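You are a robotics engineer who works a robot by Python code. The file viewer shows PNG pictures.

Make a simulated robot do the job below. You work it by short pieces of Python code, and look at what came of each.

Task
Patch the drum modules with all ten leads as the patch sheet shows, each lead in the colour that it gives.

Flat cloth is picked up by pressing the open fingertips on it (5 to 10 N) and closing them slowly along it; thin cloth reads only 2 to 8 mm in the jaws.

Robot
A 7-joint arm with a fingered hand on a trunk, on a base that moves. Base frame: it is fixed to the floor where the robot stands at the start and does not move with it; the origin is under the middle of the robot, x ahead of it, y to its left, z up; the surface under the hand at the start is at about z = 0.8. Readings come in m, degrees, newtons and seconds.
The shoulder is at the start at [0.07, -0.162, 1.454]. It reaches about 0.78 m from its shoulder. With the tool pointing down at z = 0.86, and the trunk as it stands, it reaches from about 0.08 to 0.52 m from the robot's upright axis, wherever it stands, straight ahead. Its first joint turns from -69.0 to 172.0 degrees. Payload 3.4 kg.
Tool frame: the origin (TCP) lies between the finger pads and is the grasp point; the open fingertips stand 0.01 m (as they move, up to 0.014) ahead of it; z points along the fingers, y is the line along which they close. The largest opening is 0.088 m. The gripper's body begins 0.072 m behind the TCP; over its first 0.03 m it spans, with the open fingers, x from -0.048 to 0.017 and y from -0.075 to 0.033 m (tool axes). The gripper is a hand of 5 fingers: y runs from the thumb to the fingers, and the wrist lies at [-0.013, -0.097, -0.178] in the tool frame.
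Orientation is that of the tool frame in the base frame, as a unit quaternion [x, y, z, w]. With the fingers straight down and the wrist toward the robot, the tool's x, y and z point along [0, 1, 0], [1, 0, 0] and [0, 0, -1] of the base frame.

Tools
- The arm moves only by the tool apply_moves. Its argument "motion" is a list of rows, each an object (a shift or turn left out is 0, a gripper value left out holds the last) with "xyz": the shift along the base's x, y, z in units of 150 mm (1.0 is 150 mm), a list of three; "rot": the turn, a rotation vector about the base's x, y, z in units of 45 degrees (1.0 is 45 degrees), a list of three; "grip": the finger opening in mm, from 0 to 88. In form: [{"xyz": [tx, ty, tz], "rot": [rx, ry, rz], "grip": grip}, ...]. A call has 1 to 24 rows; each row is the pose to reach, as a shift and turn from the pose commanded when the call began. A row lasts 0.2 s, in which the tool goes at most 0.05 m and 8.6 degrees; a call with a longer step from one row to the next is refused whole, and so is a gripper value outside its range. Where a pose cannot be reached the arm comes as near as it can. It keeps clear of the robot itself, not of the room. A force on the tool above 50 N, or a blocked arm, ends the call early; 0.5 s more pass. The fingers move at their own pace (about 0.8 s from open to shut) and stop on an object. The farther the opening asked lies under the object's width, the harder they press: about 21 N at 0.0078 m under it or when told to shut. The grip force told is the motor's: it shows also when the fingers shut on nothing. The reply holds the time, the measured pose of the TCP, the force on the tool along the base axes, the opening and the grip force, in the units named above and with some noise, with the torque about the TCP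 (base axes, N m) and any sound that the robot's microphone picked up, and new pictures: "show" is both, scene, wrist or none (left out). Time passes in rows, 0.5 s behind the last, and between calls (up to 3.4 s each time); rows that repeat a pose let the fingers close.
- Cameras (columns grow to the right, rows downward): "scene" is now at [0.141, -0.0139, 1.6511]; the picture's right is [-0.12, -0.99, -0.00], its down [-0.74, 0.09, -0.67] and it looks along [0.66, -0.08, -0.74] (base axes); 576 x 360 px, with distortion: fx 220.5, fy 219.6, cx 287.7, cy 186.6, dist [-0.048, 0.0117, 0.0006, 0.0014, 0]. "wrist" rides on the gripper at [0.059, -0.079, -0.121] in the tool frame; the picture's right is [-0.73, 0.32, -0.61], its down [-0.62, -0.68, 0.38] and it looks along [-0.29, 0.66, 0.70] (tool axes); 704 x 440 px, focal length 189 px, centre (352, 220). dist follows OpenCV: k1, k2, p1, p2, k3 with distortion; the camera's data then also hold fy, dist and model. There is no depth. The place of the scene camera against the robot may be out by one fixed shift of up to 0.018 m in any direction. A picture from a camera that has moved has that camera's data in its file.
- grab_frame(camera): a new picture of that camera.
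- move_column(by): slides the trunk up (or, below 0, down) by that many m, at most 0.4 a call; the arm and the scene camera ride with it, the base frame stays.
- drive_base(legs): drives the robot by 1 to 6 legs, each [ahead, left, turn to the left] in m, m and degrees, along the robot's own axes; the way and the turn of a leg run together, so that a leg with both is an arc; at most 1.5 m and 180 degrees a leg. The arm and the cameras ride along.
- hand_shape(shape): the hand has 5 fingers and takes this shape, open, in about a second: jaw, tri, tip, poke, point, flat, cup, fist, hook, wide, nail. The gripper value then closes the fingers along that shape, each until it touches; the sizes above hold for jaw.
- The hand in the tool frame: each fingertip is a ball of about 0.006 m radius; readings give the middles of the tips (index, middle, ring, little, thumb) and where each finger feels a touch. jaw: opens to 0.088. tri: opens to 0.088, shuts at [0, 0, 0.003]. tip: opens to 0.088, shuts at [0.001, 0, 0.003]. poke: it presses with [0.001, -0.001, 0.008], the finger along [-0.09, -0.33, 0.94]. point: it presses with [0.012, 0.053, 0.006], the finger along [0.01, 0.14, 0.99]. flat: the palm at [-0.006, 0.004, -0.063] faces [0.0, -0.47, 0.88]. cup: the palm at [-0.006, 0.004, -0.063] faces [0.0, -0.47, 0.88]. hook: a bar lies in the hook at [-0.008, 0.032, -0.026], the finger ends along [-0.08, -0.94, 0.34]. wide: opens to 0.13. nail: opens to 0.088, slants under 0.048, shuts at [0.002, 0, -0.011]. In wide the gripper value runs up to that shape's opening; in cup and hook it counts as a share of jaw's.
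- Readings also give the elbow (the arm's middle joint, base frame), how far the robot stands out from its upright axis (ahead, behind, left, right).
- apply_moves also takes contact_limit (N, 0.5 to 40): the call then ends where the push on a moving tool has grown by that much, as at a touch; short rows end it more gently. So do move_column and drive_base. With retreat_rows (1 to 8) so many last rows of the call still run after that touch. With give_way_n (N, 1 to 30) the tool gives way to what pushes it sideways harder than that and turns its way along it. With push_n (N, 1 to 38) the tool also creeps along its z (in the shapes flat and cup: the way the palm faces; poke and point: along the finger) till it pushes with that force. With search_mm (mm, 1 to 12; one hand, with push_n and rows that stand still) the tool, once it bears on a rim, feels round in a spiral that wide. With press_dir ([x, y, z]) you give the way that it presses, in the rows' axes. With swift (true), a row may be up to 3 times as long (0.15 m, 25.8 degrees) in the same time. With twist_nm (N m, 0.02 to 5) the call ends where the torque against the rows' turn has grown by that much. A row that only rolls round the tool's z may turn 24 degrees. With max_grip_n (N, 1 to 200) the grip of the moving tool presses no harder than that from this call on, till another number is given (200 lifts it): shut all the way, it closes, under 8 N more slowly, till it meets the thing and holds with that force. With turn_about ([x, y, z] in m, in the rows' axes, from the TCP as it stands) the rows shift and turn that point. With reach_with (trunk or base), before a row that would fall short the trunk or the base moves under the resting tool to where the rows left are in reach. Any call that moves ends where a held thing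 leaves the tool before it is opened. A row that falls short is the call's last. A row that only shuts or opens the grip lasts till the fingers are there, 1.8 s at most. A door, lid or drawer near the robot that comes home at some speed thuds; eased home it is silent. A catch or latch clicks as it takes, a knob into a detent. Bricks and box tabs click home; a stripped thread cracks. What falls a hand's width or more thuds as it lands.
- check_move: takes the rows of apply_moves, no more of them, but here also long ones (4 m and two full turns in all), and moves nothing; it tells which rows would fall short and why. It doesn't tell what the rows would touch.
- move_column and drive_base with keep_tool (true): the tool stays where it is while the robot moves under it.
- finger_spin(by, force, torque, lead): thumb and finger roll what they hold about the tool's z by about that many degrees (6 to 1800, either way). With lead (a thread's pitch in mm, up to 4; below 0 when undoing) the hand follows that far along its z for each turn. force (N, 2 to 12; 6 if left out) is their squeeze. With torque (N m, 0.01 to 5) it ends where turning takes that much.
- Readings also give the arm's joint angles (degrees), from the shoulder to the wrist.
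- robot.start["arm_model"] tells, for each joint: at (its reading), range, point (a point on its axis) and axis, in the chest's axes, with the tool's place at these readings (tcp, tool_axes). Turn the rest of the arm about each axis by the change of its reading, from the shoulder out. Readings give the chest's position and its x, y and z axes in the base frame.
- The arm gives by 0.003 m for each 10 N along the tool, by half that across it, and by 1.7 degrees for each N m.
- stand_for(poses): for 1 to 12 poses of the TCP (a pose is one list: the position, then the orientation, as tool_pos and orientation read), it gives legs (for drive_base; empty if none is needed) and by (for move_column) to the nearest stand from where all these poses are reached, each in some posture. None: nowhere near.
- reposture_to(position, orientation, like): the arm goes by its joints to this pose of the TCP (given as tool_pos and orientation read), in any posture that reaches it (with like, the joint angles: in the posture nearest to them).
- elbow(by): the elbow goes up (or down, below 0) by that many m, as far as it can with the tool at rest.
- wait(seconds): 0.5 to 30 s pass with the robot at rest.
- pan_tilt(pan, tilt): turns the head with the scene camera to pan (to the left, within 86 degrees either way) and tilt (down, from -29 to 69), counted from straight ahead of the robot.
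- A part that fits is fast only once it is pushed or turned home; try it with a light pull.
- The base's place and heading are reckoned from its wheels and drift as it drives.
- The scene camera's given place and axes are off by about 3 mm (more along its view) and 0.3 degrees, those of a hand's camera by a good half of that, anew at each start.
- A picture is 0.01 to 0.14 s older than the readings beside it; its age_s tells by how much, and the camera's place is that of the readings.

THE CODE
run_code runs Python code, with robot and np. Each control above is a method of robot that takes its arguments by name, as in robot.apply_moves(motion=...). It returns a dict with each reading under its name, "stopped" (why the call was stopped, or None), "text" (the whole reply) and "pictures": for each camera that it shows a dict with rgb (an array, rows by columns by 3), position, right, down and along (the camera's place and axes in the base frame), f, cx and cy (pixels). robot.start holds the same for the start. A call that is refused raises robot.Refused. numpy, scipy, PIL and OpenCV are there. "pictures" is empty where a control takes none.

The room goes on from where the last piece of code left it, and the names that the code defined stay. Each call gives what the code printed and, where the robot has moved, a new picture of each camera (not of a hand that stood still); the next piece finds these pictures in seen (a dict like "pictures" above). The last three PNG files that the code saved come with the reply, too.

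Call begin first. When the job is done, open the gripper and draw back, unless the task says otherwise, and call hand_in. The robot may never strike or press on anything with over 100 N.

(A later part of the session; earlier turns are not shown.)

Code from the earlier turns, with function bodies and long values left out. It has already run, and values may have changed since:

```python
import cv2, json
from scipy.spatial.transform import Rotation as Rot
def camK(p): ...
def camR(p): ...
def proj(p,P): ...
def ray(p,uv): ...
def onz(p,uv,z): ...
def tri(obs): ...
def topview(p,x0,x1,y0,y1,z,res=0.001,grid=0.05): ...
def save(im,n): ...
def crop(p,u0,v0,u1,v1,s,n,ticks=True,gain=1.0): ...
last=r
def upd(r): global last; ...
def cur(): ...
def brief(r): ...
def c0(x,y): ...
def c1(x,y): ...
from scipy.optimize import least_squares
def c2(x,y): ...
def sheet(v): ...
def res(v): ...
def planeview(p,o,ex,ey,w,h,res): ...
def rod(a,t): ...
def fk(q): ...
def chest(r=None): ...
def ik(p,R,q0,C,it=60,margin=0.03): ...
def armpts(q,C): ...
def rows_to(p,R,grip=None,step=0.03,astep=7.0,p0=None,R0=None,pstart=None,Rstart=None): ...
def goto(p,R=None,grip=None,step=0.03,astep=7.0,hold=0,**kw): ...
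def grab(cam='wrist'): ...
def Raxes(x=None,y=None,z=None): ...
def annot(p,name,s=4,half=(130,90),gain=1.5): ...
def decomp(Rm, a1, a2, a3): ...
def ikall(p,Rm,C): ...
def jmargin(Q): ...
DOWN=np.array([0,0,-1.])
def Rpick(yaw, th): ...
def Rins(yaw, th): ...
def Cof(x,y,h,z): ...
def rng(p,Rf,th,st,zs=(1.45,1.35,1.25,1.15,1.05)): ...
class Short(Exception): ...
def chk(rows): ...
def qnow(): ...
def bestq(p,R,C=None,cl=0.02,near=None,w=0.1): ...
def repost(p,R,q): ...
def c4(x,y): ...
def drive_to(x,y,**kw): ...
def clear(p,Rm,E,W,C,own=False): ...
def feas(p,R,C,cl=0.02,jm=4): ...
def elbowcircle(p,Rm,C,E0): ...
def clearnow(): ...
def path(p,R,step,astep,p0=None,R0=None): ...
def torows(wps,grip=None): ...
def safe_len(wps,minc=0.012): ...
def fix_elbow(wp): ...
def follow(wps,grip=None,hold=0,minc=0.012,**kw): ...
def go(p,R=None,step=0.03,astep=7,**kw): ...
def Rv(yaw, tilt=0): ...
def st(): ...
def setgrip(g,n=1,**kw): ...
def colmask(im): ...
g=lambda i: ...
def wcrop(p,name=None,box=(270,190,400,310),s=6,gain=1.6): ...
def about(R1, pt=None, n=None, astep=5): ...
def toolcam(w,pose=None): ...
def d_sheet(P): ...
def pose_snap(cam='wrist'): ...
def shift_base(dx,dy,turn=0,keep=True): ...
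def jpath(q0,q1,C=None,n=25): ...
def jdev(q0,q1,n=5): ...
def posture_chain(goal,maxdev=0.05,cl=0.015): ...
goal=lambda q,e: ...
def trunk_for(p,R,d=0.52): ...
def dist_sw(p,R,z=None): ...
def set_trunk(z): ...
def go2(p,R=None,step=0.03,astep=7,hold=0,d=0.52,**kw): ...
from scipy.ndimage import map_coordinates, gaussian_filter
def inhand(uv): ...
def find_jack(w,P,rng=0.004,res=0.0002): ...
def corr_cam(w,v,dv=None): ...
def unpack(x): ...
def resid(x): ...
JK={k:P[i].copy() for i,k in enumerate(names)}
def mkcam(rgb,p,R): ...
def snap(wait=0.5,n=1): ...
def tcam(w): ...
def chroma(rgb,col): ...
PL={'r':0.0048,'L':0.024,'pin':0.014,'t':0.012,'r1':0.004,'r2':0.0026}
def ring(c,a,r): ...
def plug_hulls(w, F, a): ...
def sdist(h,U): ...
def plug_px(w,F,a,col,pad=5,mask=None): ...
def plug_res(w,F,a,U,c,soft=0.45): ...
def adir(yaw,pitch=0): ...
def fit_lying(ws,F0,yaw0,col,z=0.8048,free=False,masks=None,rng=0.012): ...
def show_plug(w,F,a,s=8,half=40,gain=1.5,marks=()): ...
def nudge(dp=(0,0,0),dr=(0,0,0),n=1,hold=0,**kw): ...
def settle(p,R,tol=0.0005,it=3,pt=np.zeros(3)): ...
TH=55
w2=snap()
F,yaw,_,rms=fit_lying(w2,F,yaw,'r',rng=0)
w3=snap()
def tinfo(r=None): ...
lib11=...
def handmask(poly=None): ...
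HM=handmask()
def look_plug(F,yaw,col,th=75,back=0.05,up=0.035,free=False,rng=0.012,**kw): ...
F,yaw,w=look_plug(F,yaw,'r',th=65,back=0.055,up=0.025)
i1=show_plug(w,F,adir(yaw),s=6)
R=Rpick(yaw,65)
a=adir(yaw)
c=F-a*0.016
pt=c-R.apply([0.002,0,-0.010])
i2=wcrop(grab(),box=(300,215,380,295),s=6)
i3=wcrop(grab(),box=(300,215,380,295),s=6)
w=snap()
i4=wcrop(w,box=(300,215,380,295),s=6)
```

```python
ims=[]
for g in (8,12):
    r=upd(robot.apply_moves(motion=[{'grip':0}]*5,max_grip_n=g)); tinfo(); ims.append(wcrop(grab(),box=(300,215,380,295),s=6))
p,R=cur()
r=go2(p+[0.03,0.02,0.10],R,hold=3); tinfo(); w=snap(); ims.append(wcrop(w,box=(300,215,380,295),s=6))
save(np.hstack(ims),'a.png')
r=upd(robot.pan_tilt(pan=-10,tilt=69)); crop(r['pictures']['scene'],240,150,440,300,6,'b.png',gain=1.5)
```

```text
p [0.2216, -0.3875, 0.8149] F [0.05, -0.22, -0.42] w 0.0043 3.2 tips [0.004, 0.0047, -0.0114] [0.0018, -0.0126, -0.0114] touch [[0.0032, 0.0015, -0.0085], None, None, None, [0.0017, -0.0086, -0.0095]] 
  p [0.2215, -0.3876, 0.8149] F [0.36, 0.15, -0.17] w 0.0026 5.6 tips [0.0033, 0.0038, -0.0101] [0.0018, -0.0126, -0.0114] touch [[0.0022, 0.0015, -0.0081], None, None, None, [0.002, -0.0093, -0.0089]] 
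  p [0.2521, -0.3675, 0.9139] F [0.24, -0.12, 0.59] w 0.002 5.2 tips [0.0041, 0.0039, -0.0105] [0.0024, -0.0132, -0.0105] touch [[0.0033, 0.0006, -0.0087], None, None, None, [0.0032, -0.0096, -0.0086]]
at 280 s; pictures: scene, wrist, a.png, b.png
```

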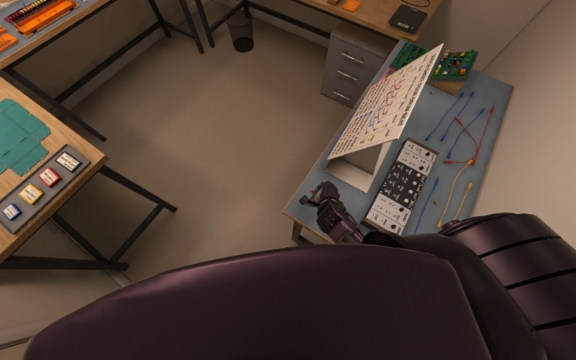

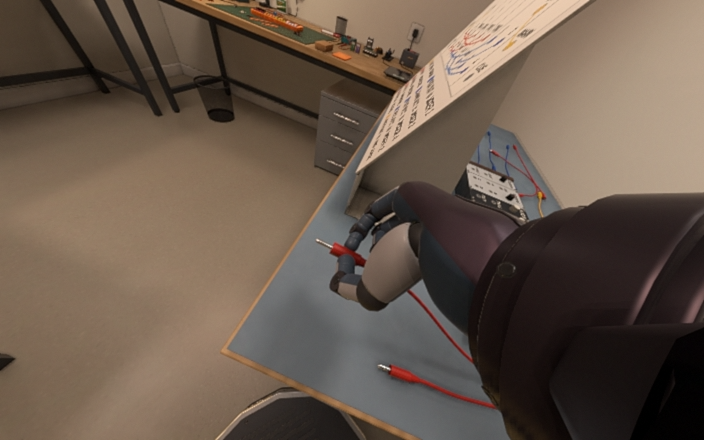

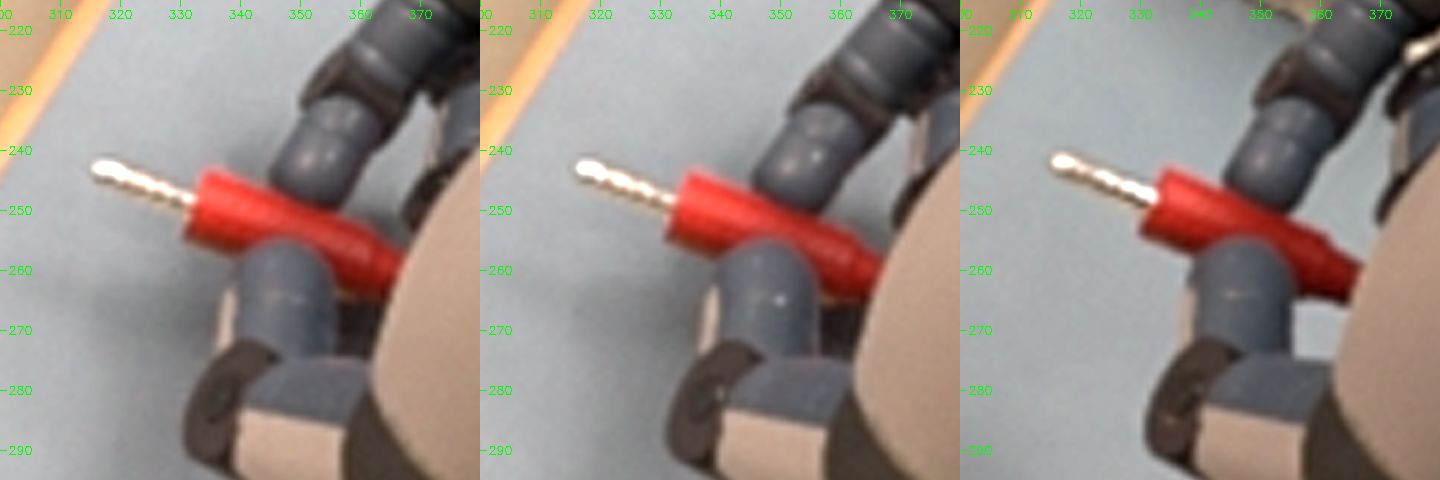

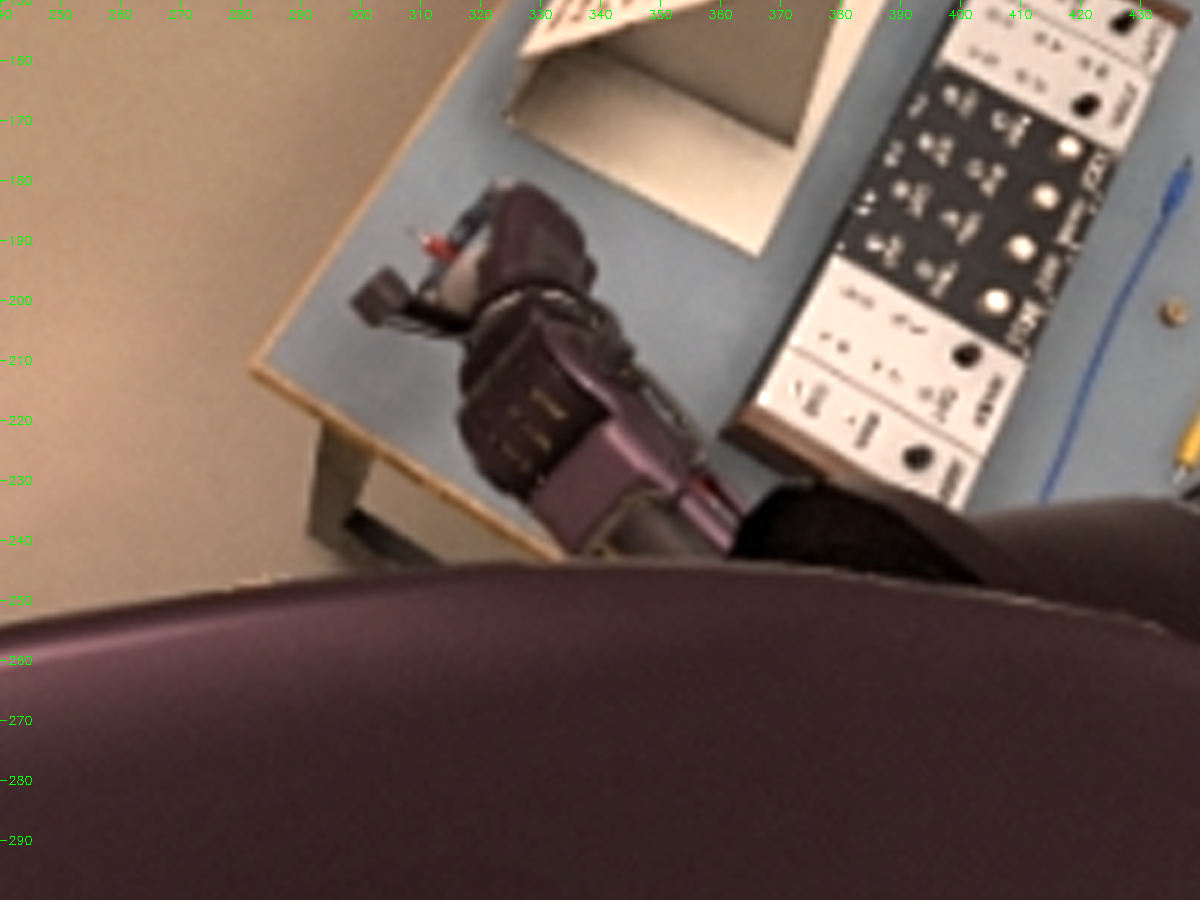

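```python
lib12=r'''
def ahand(th,ph=0): 
    t,p=np.radians(th),np.radians(ph); return np.array([np.sin(t)*np.cos(p),np.sin(p),np.cos(t)*np.cos(p)])
def tips_mean(n=4):
    T=[]
    for i in range(n):
        upd(robot.wait(seconds=0.5)); T.append(np.array(last['fingertips'])[[0,4]])
    return np.mean(T,0)
def finger_mask(w,tips,r=0.0062):
    c=tcam(w); m=np.zeros((440,704),np.uint8)
    cv2.fillPoly(m,[np.array([[704,190],[520,210],[415,178],[395,188],[380,230],[364,254],[358,275],[372,301],[420,284],[465,345],[495,440],[704,440]],np.int32)],1)
    t=tips[1]; 
    for q in (t,t+[0,-0.006,-0.002],t+[0,-0.012,-0.005]):
        uv=proj(c,q)[0]; rad=c['f']*r/((q-c['position'])@c['along']); cv2.circle(m,(int(round(uv[0]*16)),int(round(uv[1]*16))),int((rad+0.7)*16),1,-1,shift=4)
    t=tips[0]
    for q in (t,t+[0,0.006,-0.004]):
        uv=proj(c,q)[0]; rad=c['f']*0.0045/((q-c['position'])@c['along']); cv2.circle(m,(int(round(uv[0]*16)),int(round(uv[1]*16))),int(rad*16),1,-1,shift=4)
    return m>0
def fit_hand(w,col,tips,th0,s0=0.016,ph=0.0,scan=40):
    c=tcam(w); mid=tips.mean(0); m=finger_mask(w,tips)
    def un(x):
        a=ahand(x[0],ph); n=ahand(x[0]-90); return mid+a*x[1]/1000+n*x[2]/1000,a
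    ch=cv2.GaussianBlur(chroma(w['rgb'],col).astype(np.float32),(0,0),0.7); best=None
    for th in np.arange(th0-scan,th0+scan+1,4):
        for s in np.arange(8,26,2.):
            for o in (-2,0,2):
                F,a=un([th,s,o]); b=np.cross(a,F-c['position']); b/=np.linalg.norm(b)
                Pn=np.array([F-a*q+b*t for q in (0.001,0.005) for t in (-0.003,0,0.003)]+[F+a*0.007+b*t for t in (-0.004,0.004)]+[F-a*0.003+b*t for t in (-0.008,0.008)])
                uv=proj(c,Pn); sc=map_coordinates(ch,[uv[:,1],uv[:,0]],order=1)@np.r_[np.ones(6),-np.ones(4)]-0.01*abs(o)
                if best is None or sc>best[0]: best=(sc,th,s,o)
    x=np.array(best[1:],float)
    for soft in (0.9,0.45):
        U,cc=plug_px(c,*un(x),col,mask=m,pad=4)
        f=lambda y:np.r_[plug_res(c,*un(y),U,cc,soft),(y[2]-1)*0.15]
        s=least_squares(f,x,x_scale=[3,1,1],jac=lambda y:np.stack([(f(y+np.eye(3)[i]*0.1)-f(y-np.eye(3)[i]*0.1))/0.2 for i in range(3)],1),max_nfev=15); x=s.x
    F,a=un(x); print('  in hand: theta %.1f front %.1f mm out %.1f mm rms %.2f'%(*x,np.sqrt(np.mean(s.fun**2))),'tip',F+a*PL['pin'])
    return F,a,x
'''
exec(lib12); open('lib12.py','w').write(lib12)
tp=tips_mean(); print(tp); w=snap(); Fh,ah,xh=fit_hand(w,'r',tp,65); i1=show_plug(tcam(w),Fh,ah,s=8,half=35)
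go2([0.33,-0.35,0.89],Rins(100,42)); st()
tp=tips_mean(); print(tp); w=snap(); Fh,ah,xh=fit_hand(w,'r',tp,65); i2=show_plug(tcam(w),Fh,ah,s=8,half=35); tinfo()
save(np.hstack([i1,i2]),'a.png')
upd(robot.pan_tilt(pan=-25,tilt=69))
```

```text
[[ 0.0041  0.0039 -0.0105]
 [ 0.0035 -0.0123 -0.0113]]
  in hand: theta 71.6 front 14.2 mm out 2.8 mm rms 0.19 tip [ 0.0297 -0.0042  0.0007]
t 289.9 p [0.3292, -0.3497, 0.8915] F [-0.6, 0.5, -0.6] grip 0.0018 5.0 J [-15.9, 46.1, -47.5, 94.6, -66.7, -26.0, 51.4] elb [0.6274, -0.4464, 1.2195] chest z 1.4465 clr 0.108 
[[ 0.0041  0.0039 -0.0105]
 [ 0.0037 -0.0131 -0.0112]]
  in hand: theta 72.7 front 13.8 mm out 2.4 mm rms 0.22 tip [ 0.0298 -0.0046 -0.0003]
  p [0.3295, -0.35, 0.8913] F [0.19, -0.25, 0.0] w 0.0018 5.6 tips [0.0041, 0.0039, -0.0105] [0.0038, -0.0133, -0.0112] touch [[0.0035, 0.0, -0.0084], None, None, None, [0.0043, -0.009, -0.0084]]
at 294 s; pictures: scene, wrist, a.png
```

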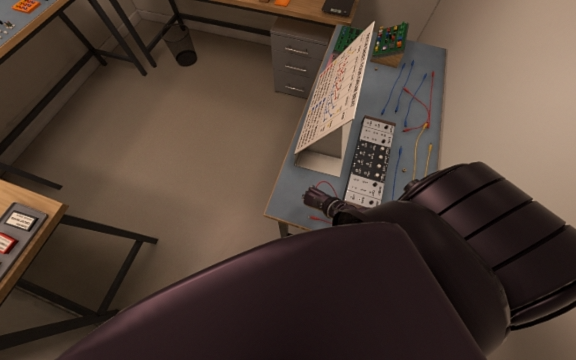

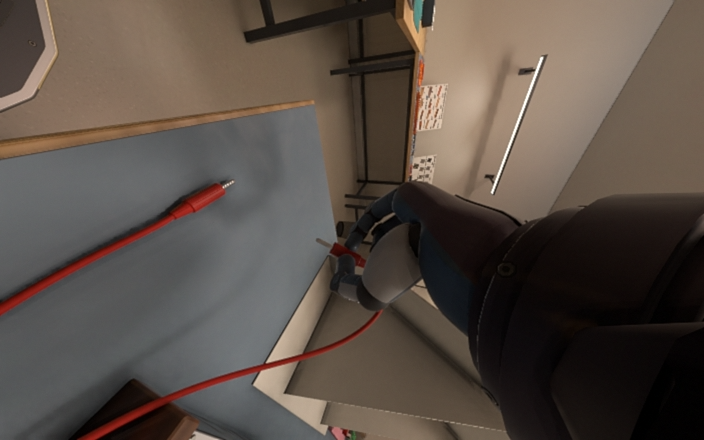

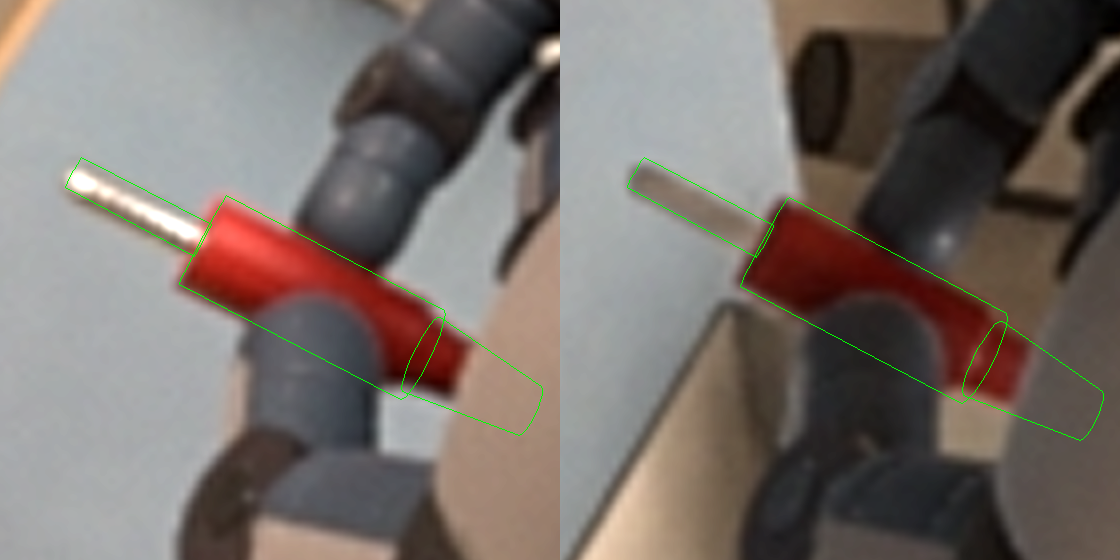

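```python
R=Rins(100,55); tipT=Fh+ah*PL['pin']; spot=np.array([0.33,-0.365,0.80])
go2(spot-R.apply(tipT)+[0,0,0.012],R); st()
r=nudge([0,0,-0.016],n=8,contact_limit=1.5); tinfo()
p,R=cur(); print('tip at',p+R.apply(tipT),'axis',R.apply(ah))
ims=[]
w=snap(); tp=w['tips'][[0,4]]; Fh,ah,xh=fit_hand(w,'r',tp,xh[0]); ims.append(show_plug(tcam(w),Fh,ah,s=6,half=35))
ax=R.apply(ah); mv=np.r_[ax[:2],0]*0.029
r=upd(robot.apply_moves(motion=[{'xyz':(mv*i/8/0.15).tolist()} for i in range(1,9)]+[{'xyz':(mv/0.15).tolist()}]*2,push_n=2,press_dir=[0,0,-1])); tinfo()
w=snap(); tp=w['tips'][[0,4]]; Fh,ah,xh=fit_hand(w,'r',tp,xh[0]); ims.append(show_plug(tcam(w),Fh,ah,s=6,half=35))
p,R=cur(); print('tip at',p+R.apply(Fh+ah*PL['pin']),'axis',R.apply(ah))
save(np.hstack(ims),'a.png')
```

```text
t 294.7 p [0.323, -0.3489, 0.8358] F [0.3, 0.0, 0.7] grip 0.0018 5.8 J [-10.3, 32.5, -53.0, 68.0, -101.9, -37.3, 76.4] elb [0.5746, -0.4782, 1.1744] chest z 1.4457 clr 0.071 
  p [0.3229, -0.3485, 0.8232] F [0.7, 0.8, 0.0] w 0.0027 4.9 tips [0.0041, 0.0039, -0.0105] [0.0023, -0.0128, -0.0121] touch [[0.0037, 0.0005, -0.0079], None, None, None, [0.0035, -0.0085, -0.0094]] stopped in row 8: the force on the tool changed by as much as was asked; the commanded pose now lies on the row's line, as far along as the tool got
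tip at [ 0.3306 -0.3648  0.799 ] axis [ 0.0596 -0.3013 -0.9517]
  in hand: theta 67.8 front 13.7 mm out 2.3 mm rms 0.28 tip [ 0.028  -0.0045  0.0013]
  p [0.3233, -0.3543, 0.8221] F [-0.14, -0.05, 1.11] w 0.0011 5.3 tips [0.0027, 0.0044, -0.0103] [0.0037, -0.0127, -0.0107] touch [[-0.0001, 0.0008, -0.0051], None, None, None, [-0.0009, -0.0094, -0.0044]] 
  in hand: theta 95.1 front 8.9 mm out 6.3 mm rms 0.29 tip [ 0.0266 -0.0041 -0.0062]
tip at [ 0.3309 -0.3737  0.8039] axis [ 0.1149 -0.6354 -0.7636]
at 300 s; pictures: scene, wrist, a.png
```

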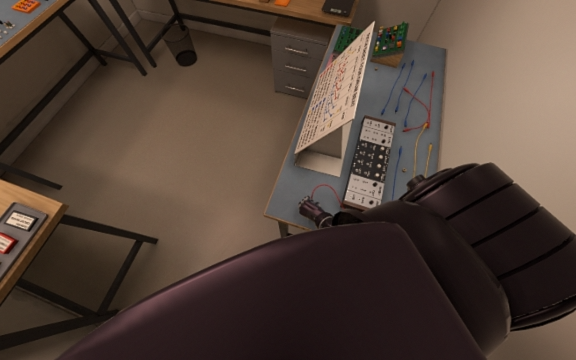

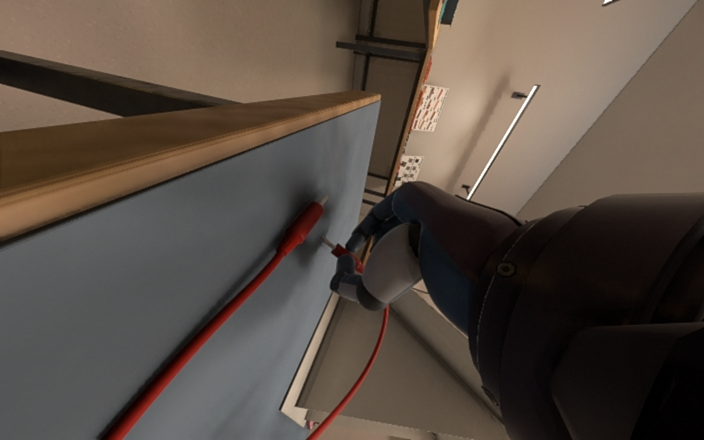

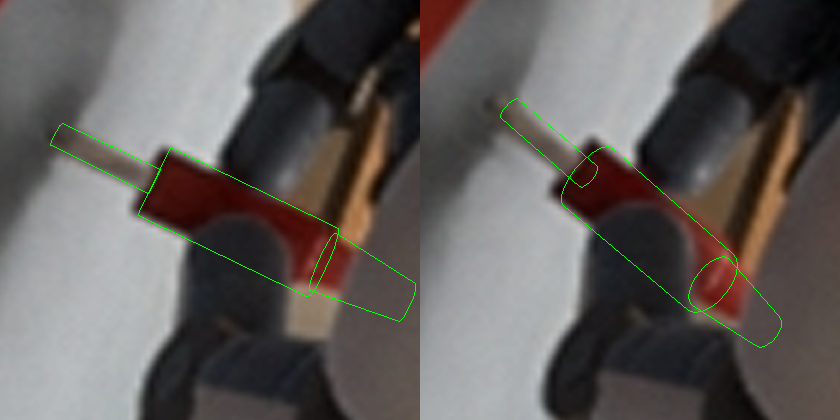

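```python
r=nudge([0,0,0.05],n=4); tinfo()
go2([0.28,-0.36,0.86],Rpick(180,89)); tinfo()
go2([0.26,-0.36,0.808],Rpick(180,89),step=0.015); tinfo()
r=nudge([0,0,-0.016],n=8,contact_limit=1.5); tinfo()
setgrip(22); nudge([0,0,0.03],n=2)
F,yaw,w=look_plug(np.array([0.245,-0.365]),180,'r',th=62,back=0.055,up=0.025); save(show_plug(w,F,adir(yaw),s=6),'a.png')
```

```text
p [0.3254, -0.3546, 0.8713] F [0.0, -0.3, 1.0] w 0.0017 5.7 tips [0.0027, 0.0044, -0.0103] [0.0037, -0.0127, -0.0107] touch [[-0.0002, 0.0003, -0.0056], None, None, None, [0.0002, -0.0092, -0.0052]] 
  p [0.2781, -0.3616, 0.8609] F [0.3, 0.1, 0.6] w 0.0014 5.4 tips [0.0027, 0.0044, -0.0103] [0.0014, -0.0135, -0.0105] touch [[-0.001, 0.0006, -0.0051], None, None, None, [-0.0011, -0.0093, -0.0049]] 
  p [0.2607, -0.3577, 0.806] F [-0.8, -0.1, -0.3] w 0.0018 5.7 tips [0.0027, 0.0044, -0.0103] [0.0025, -0.0126, -0.0117] touch [[-0.0012, 0.0014, -0.0052], None, None, None, [-0.0014, -0.0093, -0.0051]] 
  p [0.261, -0.3593, 0.8008] F [0.1, 0.0, 0.1] w 0.0017 7.5 tips [0.0027, 0.0044, -0.0103] [0.002, -0.0126, -0.011] touch [[0.0001, 0.0008, -0.0047], None, None, None, [-0.0007, -0.0085, -0.0058]] stopped in row 6: the force on the tool changed by as much as was asked; the commanded pose now lies on the row's line, as far along as the tool got
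  plug [ 0.2435 -0.3642  0.8048] yaw 219.6 rms 0.10
at 313 s; pictures: scene, wrist, a.png
```

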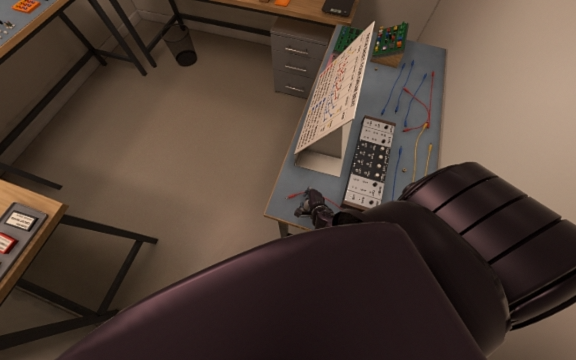

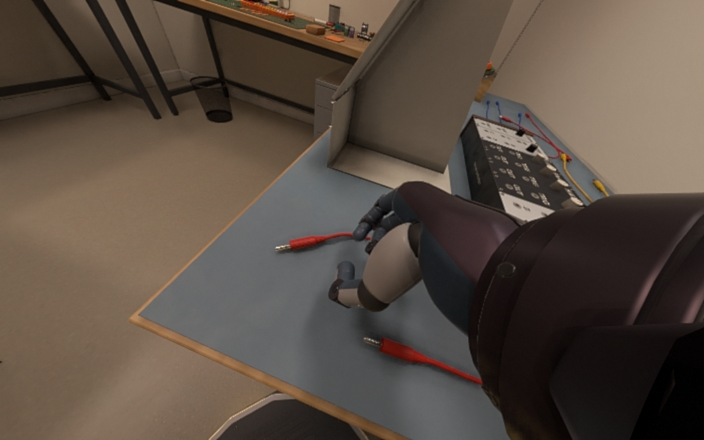

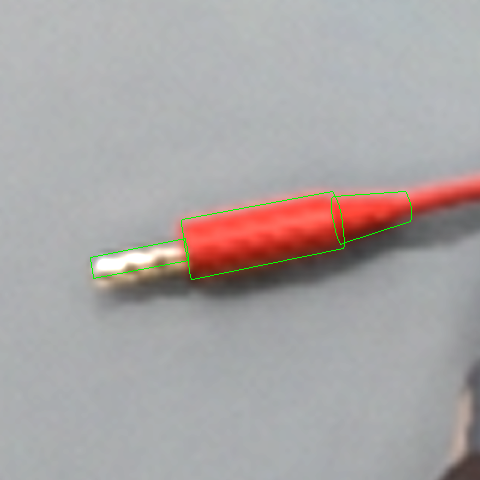

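```python
lib13=r'''
def Rpk(yaw,th,roll=0):
    # roll>0 lowers the thumb side
    R=Rpick(yaw,th); a=adir(yaw); Rr=Rot.from_rotvec(a*np.radians(roll))
    if (Rr*R).apply([0,1,0])[2]*roll<0: Rr=Rr.inv()
    return Rr*R
def pick_nail(F,yaw,col,th=58,s=0.018,roll=0,g=5,lift=0.02,push=2.5,pitch=0):
    R=Rpk(yaw,th,roll); a=adir(yaw,pitch); c=F-a*s; pt=c-R.apply([0.002,-0.002,-0.0082])
    go2(pt+[0,0,0.018],R); settle(pt+[0,0,0.008],R,tol=0.0007)
    r=nudge([0,0,-0.012],n=6,contact_limit=2.5); tinfo()
    upd(robot.apply_moves(motion=[{}]*3,push_n=push,press_dir=[0,0,-1]))
    upd(robot.apply_moves(motion=[{'grip':0}]*4,push_n=push,press_dir=[0,0,-1],max_grip_n=g)); tinfo()
    r=nudge([0,0,lift],n=max(3,int(lift/0.005)),hold=1); tinfo()
    return r['stopped'] is None and r.get('touch') is not None
'''
exec(lib13); open('lib13.py','w').write(lib13)
F,yaw,w=look_plug(F,yaw,'r',th=60,back=0.05,up=0.02,rng=0.003); i0=show_plug(w,F,adir(yaw),s=7,half=35)
ok=pick_nail(F,yaw,'r',th=57,s=0.018); print(ok)
w=snap(); tp=w['tips'][[0,4]]; Fh,ah,xh=fit_hand(w,'r',tp,60); i1=show_plug(tcam(w),Fh,ah,s=7,half=35)
save(np.hstack([i0,i1]),'a.png'); st()
```

```text
plug [ 0.2426 -0.3655  0.8048] yaw 220.5 rms 0.08
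  p [0.2529, -0.3542, 0.7958] F [0.1, -0.2, 0.0] w 0.0229 0.1 tips [0.0021, 0.0166, -0.0116] [0.0026, -0.0165, -0.0115] touch [None, None, None, None, [-0.002, -0.0199, -0.0048]] stopped in row 6: the force on the tool changed by as much as was asked; the commanded pose now lies on the row's line, as far along as the tool got
  p [0.2532, -0.3547, 0.7957] F [0.07, -0.1, 2.05] w 0.0058 3.0 tips [0.0035, 0.0039, -0.01] [0.0013, -0.0148, -0.0121] touch [[0.0031, -0.0005, -0.0101], None, None, None, [0.0009, -0.0112, -0.0095]] 
  p [0.2534, -0.3565, 0.8148] F [0.2, 0.4, -0.2] w 0.0029 2.6 tips [0.0039, 0.0038, -0.0098] [0.0016, -0.0141, -0.0116] touch [[0.0031, -0.0003, -0.0089], None, None, None, [0.0013, -0.0088, -0.0101]] 
True
  in hand: theta 52.9 front 16.8 mm out 0.3 mm rms 0.23 tip [ 0.0271 -0.0052  0.0081]
t 326.2 p [0.2533, -0.3563, 0.8148] F [-0.5, 0.2, 0.0] grip 0.0029 2.2 J [-0.5, 28.8, -38.4, 57.1, -38.8, 12.3, 107.7] elb [0.5286, -0.4524, 1.1692] chest z 1.4472 clr 0.073
at 326 s; pictures: scene, wrist, a.png
```

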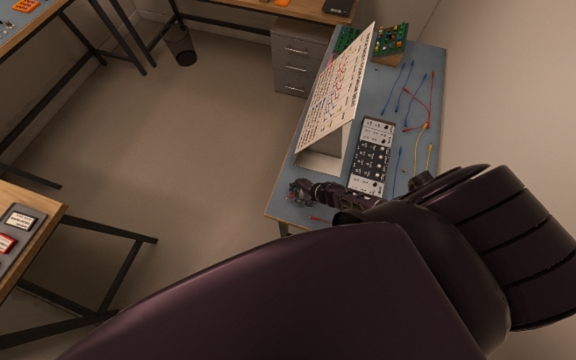

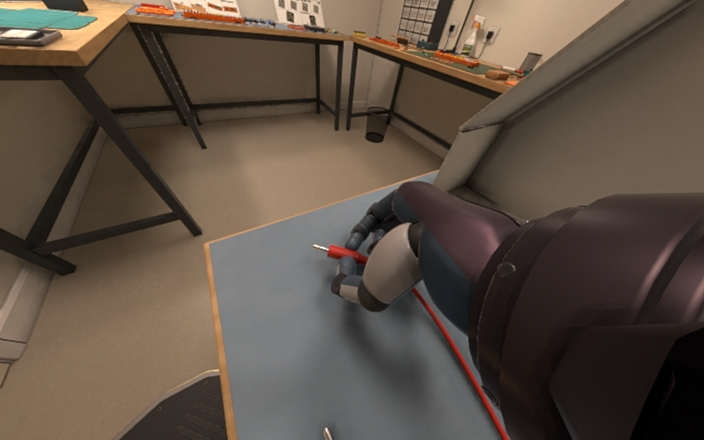

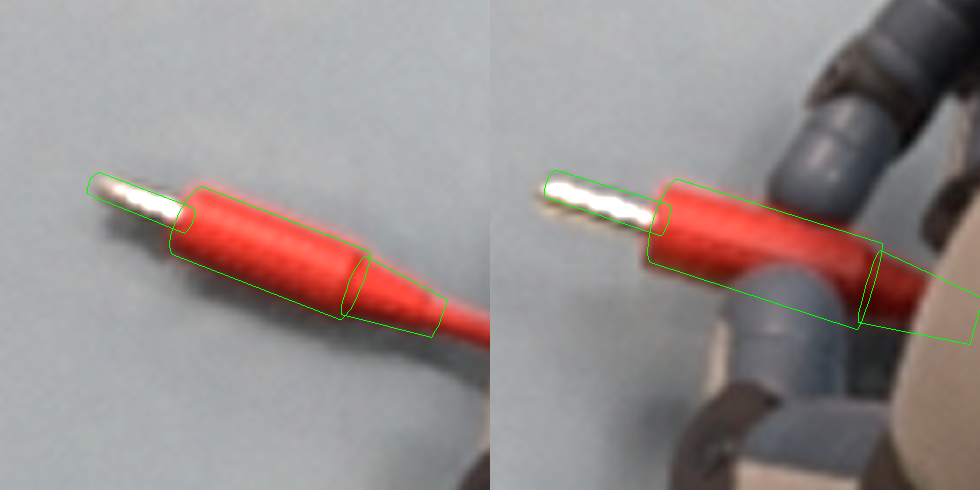

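```python
lib14=r'''
def sil_points(c,F,a):
    # points on the outline with outward normals (3D), seen from the camera
    v=F-c['position']; b=np.cross(a,v); b/=np.linalg.norm(b); n=np.cross(b,a); n=n*np.sign(n@(-v))  # n toward the camera
    P=[];N=[];kind=[]
    for sg in (1,-1):
        for s in np.arange(0.0015,0.0235,0.0012): P.append(F-a*s+sg*b*PL['r']); N.append(sg*b); kind.append(0)
        for s in np.arange(0.002,PL['pin']-0.002,0.001): P.append(F+a*s+sg*b*PL.get('rp',0.00175)); N.append(sg*b); kind.append(1)
    for t in (-0.0039,-0.0032,0.0032,0.0039):
        d=np.sqrt(PL['r']**2-t*t)*(-1 if (a@v)<0 else 1)
        P.append(F+b*t+n*d); N.append(a); kind.append(2)
    for t in (-0.0005,0,0.0005): P.append(F+a*PL['pin']+b*t); N.append(a); kind.append(3)
    return np.array(P),np.array(N),np.array(kind)
def edge_obs(c,F,a,mask=None,rng=1.6,col=None):
    P,N,kind=sil_points(c,F,a); uv=proj(c,P); nn=proj(c,P+N*0.0005)-uv; nn/=np.linalg.norm(nn,axis=1,keepdims=True)
    t=np.arange(-rng-0.5,rng+0.51,0.1); S=uv[:,None]+t[None,:,None]*nn[:,None]
    im=(c['rgb'].astype(float)/255)**0.8*255
    prof=np.stack([map_coordinates(im[...,k],[S[...,1],S[...,0]],order=3,mode='nearest') for k in range(3)],-1)
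    g=np.linalg.norm(prof[:,10:]-prof[:,:-10],axis=-1); tt=t[5:-5]
    i=(g*np.exp(-0.5*(tt/(rng*1.2))**2)).argmax(1); gm=g[np.arange(len(g)),i]
    ok=(i>0)&(i<len(tt)-1)&(gm>7)
    if mask is not None:
        for dd in (-1.5,0,1.5):
            q=np.round(uv+nn*dd).astype(int); ok&=~mask[np.clip(q[:,1],0,439),np.clip(q[:,0],0,703)]
    return uv+nn*tt[i][:,None],nn,ok,kind
def edge_fit(cams,un,x0,prior,masks=None,it=3):
    x=np.array(x0,float); masks=masks or [None]*len(cams)
    for k in range(it):
        ob=[edge_obs(c,*un(x),m,rng=1.8 if k==0 else 1.2) for c,m in zip(cams,masks)]
        def f(y):
            out=[]
            for c,(E,nn,ok,kind) in zip(cams,ob):
                P,_,_=sil_points(c,*un(y)); out.append((((proj(c,P)-E)*nn).sum(1)*np.where(kind>=2,1.6,1)/0.5)[ok])
            return np.r_[np.concatenate(out),prior(y)]
        s=least_squares(f,x,loss='soft_l1',jac=lambda y:np.stack([(f(y+np.eye(len(x))[i]*0.05)-f(y-np.eye(len(x))[i]*0.05))/0.1 for i in range(len(x))],1),max_nfev=12); x=s.x
    return x,ob,s
def fit_hand2(w,col,tips,x0=None,th0=57,ph0=0.0,y0=None,sph=4.0,sy=0.5,quiet=False):
    c=tcam(w); mid=tips.mean(0).copy()
    if y0 is not None: mid[1]=y0
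    if x0 is None: x0=np.r_[fit_hand(w,col,tips,th0,ph=ph0,scan=25)[2],ph0,0]
    def un(x):
        a=ahand(x[0],x[3]); n=ahand(x[0]-90); return mid+a*x[1]/1000+n*x[2]/1000+np.array([0,x[4]/1000,0]),a
    x,ob,s=edge_fit([c],un,x0,lambda y:np.array([(y[3]-ph0)/sph,y[4]/sy])*2,[finger_mask(w,tips)])
    F,a=un(x)
    if not quiet: print('  edge fit: theta %.1f front %.1f out %.1f phi %.1f dy %.1f  n %d rms %.2f'%(*x,ob[0][2].sum(),0.5*np.sqrt(np.mean(s.fun**2))),'tip',F+a*PL['pin'])
    return F,a,x
def Rvert(a,psi):
    # tool orientation that points the held axis a straight down, the fingers leaning toward psi
    R=Rins(psi,np.degrees(np.arctan2(a[0],a[2]))); v=R.apply(a); ax=np.cross(v,DOWN)
    return Rot.from_rotvec(ax/max(np.linalg.norm(ax),1e-9)*np.arcsin(min(1,np.linalg.norm(ax))))*R
def locate(w,quiet=False,maxd=0.22,skip=()):
    # panel as seen in this picture against the map: shift (x,y,z) to add to the map
    ob=[]
    for k,P in JK.items():
        if k in skip: continue
        d=np.linalg.norm(P-w['position']); el=(w['position'][2]-P[2])/d; uv=proj(w,P)[0]
        if d>maxd or el<0.2 or inhand(uv): continue
        f=find_jack(w,P,rng=0.003)
        if f and f[1]>0.55: ob.append((k,P,f[0]))
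    if len(ob)<2: return None
    f=lambda x:np.r_[np.concatenate([proj(w,P+x/1000)[0]-uv for k,P,uv in ob])/0.2,x/1.5]
    s=least_squares(f,np.zeros(3),loss='cauchy')
    if not quiet: print('  panel shift',np.round(s.x,2),'n',len(ob),'res',np.round(np.median(np.abs(s.fun[:-3]))*0.2,2))
    return s.x/1000
'''
exec(lib14); open('lib14.py','w').write(lib14)
p,R=cur(); go2(p+[0.04,0.0,0.11],R)
go2([0.42,-0.31,0.95],Rins(110,55)); tinfo()
J=JK['BT']; R=Rvert(ah,110); tipT=Fh+ah*PL['pin']
go2(J+[0,0,0.03]-R.apply(tipT),R); st()
tp=tips_mean(3); print(tp); w=snap(n=3); Fh,ah,xh=fit_hand2(w,'r',tp); locate(w)
save(show_plug(tcam(w),Fh,ah,s=12,half=35),'a.png')
```

```text
p [0.4199, -0.3078, 0.9522] F [0.7, -0.3, 0.3] w 0.0023 2.7 tips [0.0032, 0.0038, -0.0102] [0.0016, -0.0141, -0.0116] touch [[0.002, -0.0006, -0.0096], None, None, None, [0.0021, -0.0097, -0.01]] 
t 333.3 p [0.4873, -0.1792, 0.901] F [-0.1, -0.3, -1.2] grip 0.0023 3.3 J [0.1, 58.0, -66.7, 49.0, -135.8, -49.6, 136.1] elb [0.617, -0.3807, 1.265] chest z 1.4472 clr 0.096 
[[ 0.0032  0.0038 -0.0102]
 [ 0.0016 -0.0141 -0.0116]]
  in hand: theta 57.5 front 16.9 mm out 2.2 mm rms 0.27 tip [ 0.0272 -0.0052  0.0076]
  edge fit: theta 50.1 front 17.9 out 1.8 phi 1.7 dy 0.1  n 42 rms 0.40 tip [ 0.0257 -0.0041  0.0109]
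  panel shift [-0.14  0.04  0.33] n 8 res 0.1
at 335 s; pictures: scene, wrist, a.png
```

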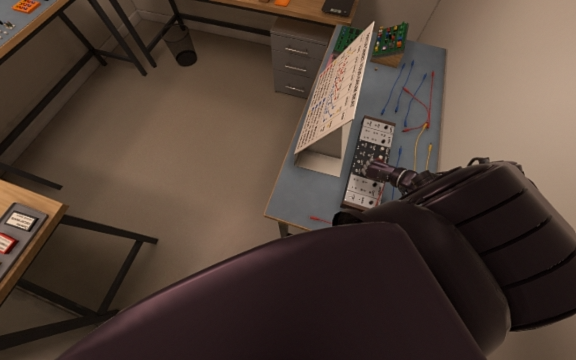

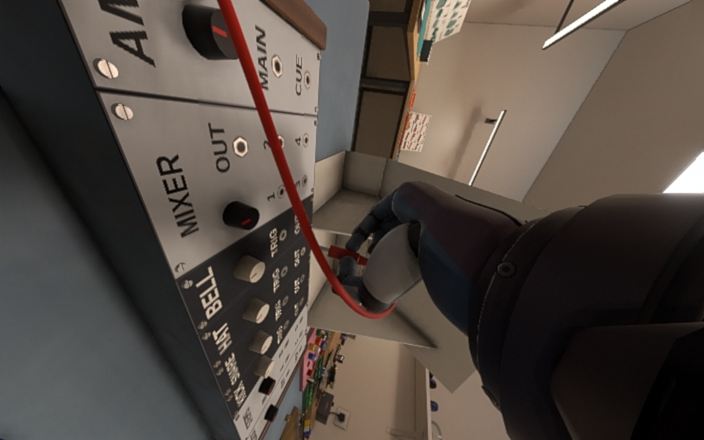

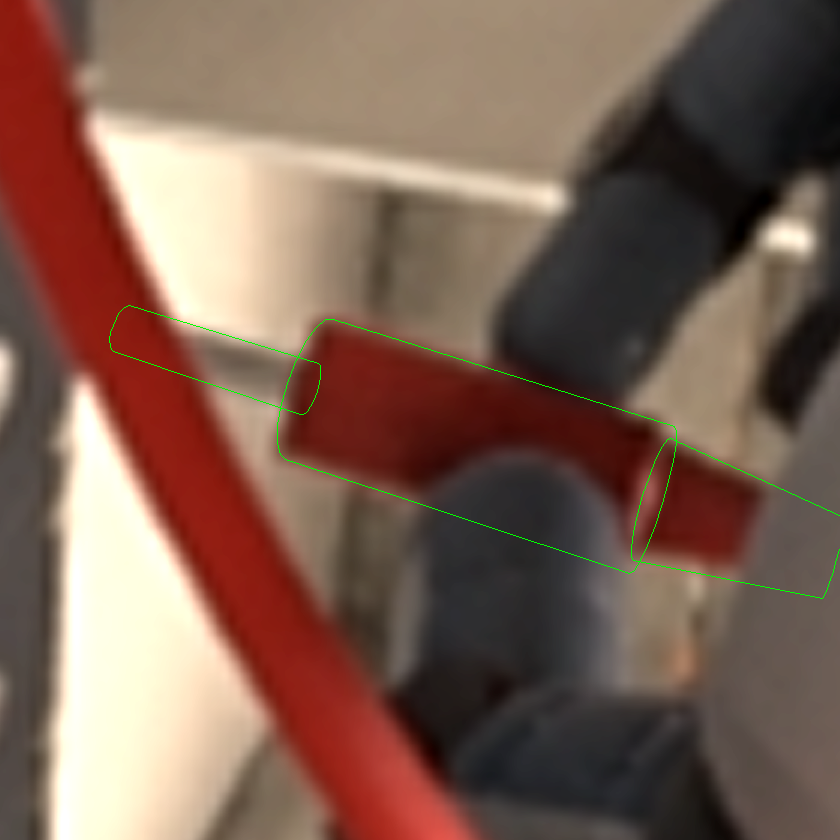

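```python
def jview(w,J,Fh,ah,s=14,half=(34,24),gain=1.8):
    p,R=w['tool']; F=p+R.apply(Fh); a=R.apply(ah); c=proj(w,J+[0,0,0.012])[0]; u0,v0=round(c[0]-half[0]),round(c[1]-half[1])
    im=crop(w,u0,v0,u0+2*half[0],v0+2*half[1],s,None,gain=gain,ticks=False)
    for h in plug_hulls(w,F,a)[::2]: 
        for q in ((h-[u0,v0])*s).astype(int): cv2.circle(im,tuple(q),1,(0,255,0),-1)
    for q in ((proj(w,ring(J,DOWN,0.0019))-[u0,v0])*s).astype(int): cv2.circle(im,tuple(q),1,(255,0,255),-1)
    return im
Fh,ah,xh=fit_hand2(w,'r',tp,x0=np.array([54,17.5,2,-3,0]),ph0=-3.5,sph=0.5)
tipT=Fh+ah*PL['pin']; R=Rvert(ah,110)
go2(J+[0,0,0.008]-R.apply(tipT),R,step=0.01); print(settle(J+[0,0,0.003]-R.apply(tipT),R,pt=tipT,tol=0.0004))
w=snap(n=3); Fh,ah,xh=fit_hand2(w,'r',tp,x0=xh,ph0=-3.5,sph=0.5); sh=locate(w); p,R=cur(); print('tip-jack',(p+R.apply(Fh+ah*PL['pin'])-J)*1000,R.apply(ah))
save(jview(w,J,Fh,ah),'a.png')
```

```text
edge fit: theta 58.8 front 17.5 out 1.9 phi -3.5 dy 0.1  n 40 rms 0.42 tip [ 0.0283 -0.0069  0.007 ]
[ 0.0001 -0.0005  0.0002]
  edge fit: theta 57.6 front 17.5 out 1.8 phi -3.5 dy 0.1  n 46 rms 0.28 tip [ 0.028  -0.007   0.0075]
  panel shift [-1.45 -0.39  0.16] n 6 res 0.12
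tip-jack [-1.0504 -0.0518  4.0974] [-0.0138  0.0198 -0.9997]
at 343 s; pictures: scene, wrist, a.png
```

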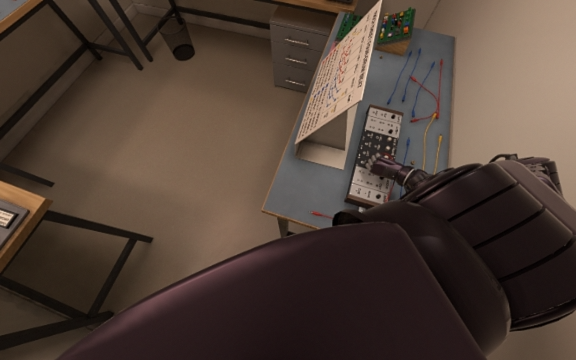

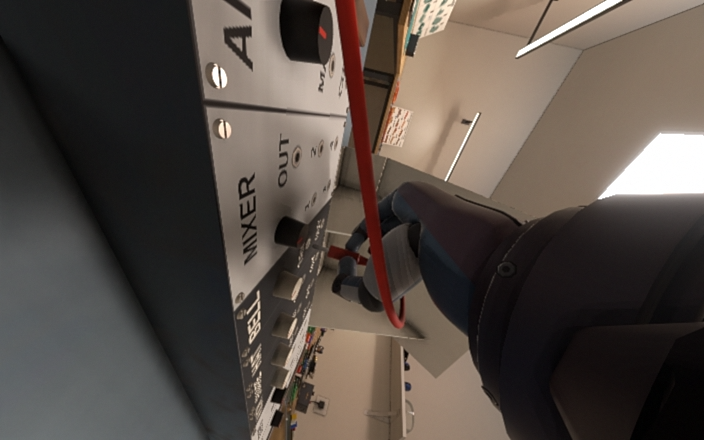

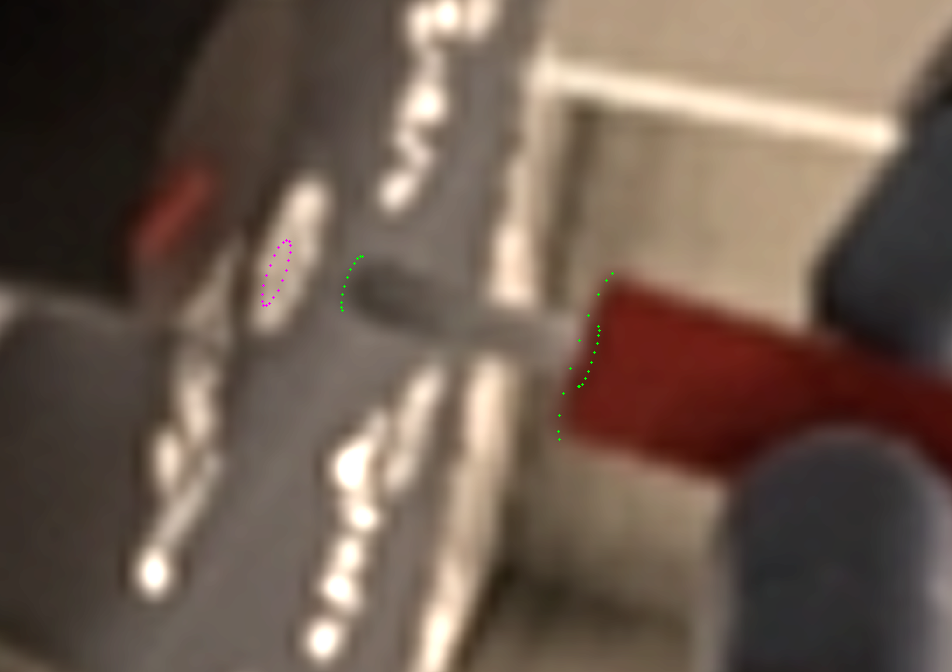

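```python
def tipnow(): 
    p,R=cur(); return p+R.apply(Fh+ah*PL['pin'])
r=nudge([0,0,-0.011],n=11,contact_limit=1.5); tinfo(); print('tip-jack',(tipnow()-J)*1000)
w=snap(n=3); tinfo(); Fh,ah,xh=fit_hand2(w,'r',tp,x0=xh,ph0=-3.5,sph=0.5); sh=locate(w); print('tip-jack',(tipnow()-J)*1000)
save(jview(w,J,Fh,ah),'a.png')
```

```text
p [0.4879, -0.1799, 0.8704] F [0.9, 0.3, -0.4] w 0.0025 2.9 tips [0.0032, 0.0038, -0.0102] [0.0013, -0.0142, -0.0108] touch [[0.0017, -0.0001, -0.0078], None, None, None, [0.0016, -0.0086, -0.0105]] stopped in row 9: the force on the tool changed by as much as was asked; the commanded pose now lies on the row's line, as far along as the tool got
tip-jack [ 0.4496  1.0482 -3.3026]
  p [0.4879, -0.1798, 0.8705] F [-0.32, -0.25, 0.23] w 0.0025 2.6 tips [0.0032, 0.0038, -0.0102] [0.0013, -0.0142, -0.0108] touch [[0.002, 0.0001, -0.0077], None, None, None, [0.0011, -0.0089, -0.0102]] 
  edge fit: theta 60.0 front 17.3 out 1.8 phi -3.6 dy 0.1  n 43 rms 0.37 tip [ 0.0285 -0.007   0.0063]
  panel shift [-0.24  0.6  -0.13] n 4 res 0.07
tip-jack [ 0.8944 -0.0259 -3.0292]
at 345 s; pictures: scene, wrist, a.png
```

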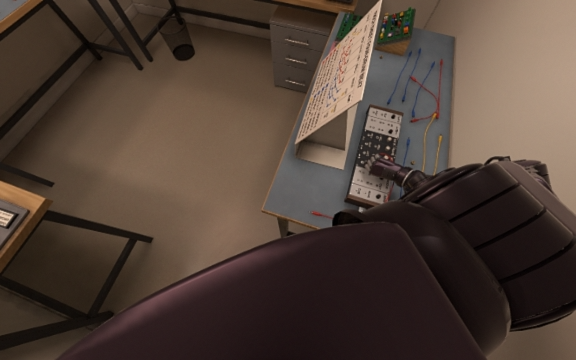

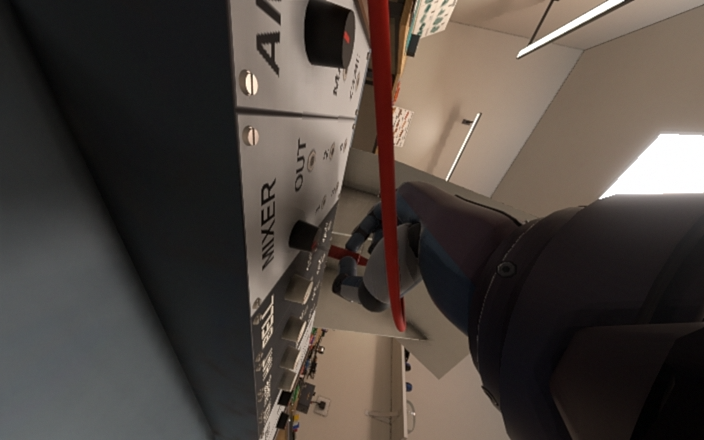

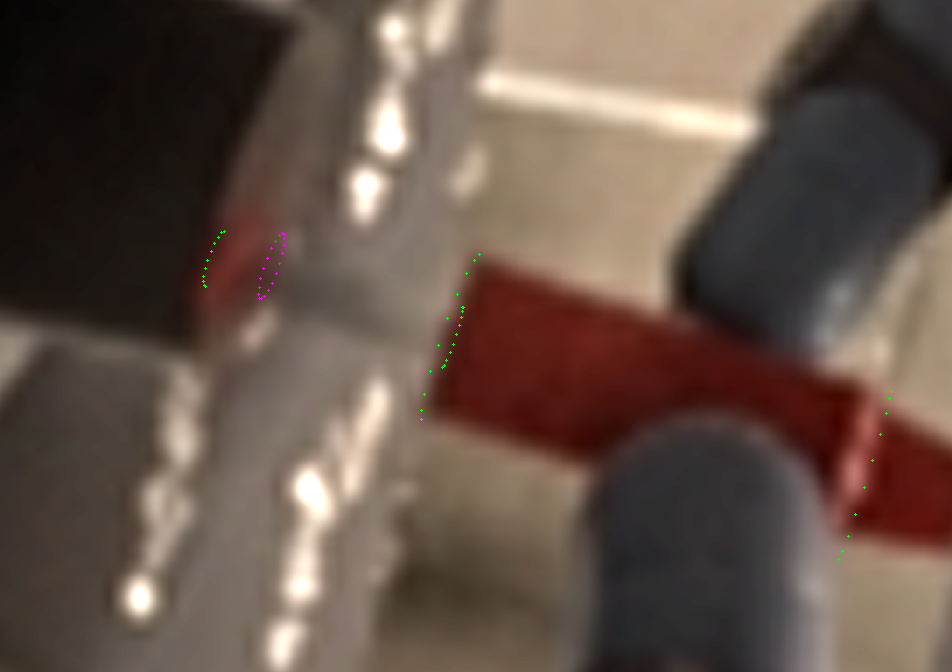

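```python
for i in range(4):
    r=nudge([0,0,-0.0015],n=1,hold=3); tinfo(); print('   tip-jack',(tipnow()-J)*1000)
    if r['mean force'][2]>1.5: break
w=snap(n=3); Fh,ah,xh=fit_hand2(w,'r',tp,x0=xh,ph0=-3.5,sph=0.5); print('tip-jack',(tipnow()-J)*1000)
save(jview(w,J,Fh,ah),'a.png')
```

```text
p [0.487, -0.1807, 0.87] F [-0.05, -0.37, 2.27] w 0.0015 4.8 tips [0.0039, 0.0043, -0.0109] [0.0012, -0.0134, -0.011] touch [[0.0021, -0.0002, -0.0087], None, None, None, [0.002, -0.0094, -0.0086]] 
   tip-jack [ 0.0301 -0.9589 -3.5107]
  edge fit: theta 58.5 front 16.8 out 2.2 phi -3.4 dy 0.2  n 41 rms 0.40 tip [ 0.0275 -0.0068  0.0071]
tip-jack [-0.5765  0.1861 -3.0485]
at 347 s; pictures: scene, wrist, a.png
```

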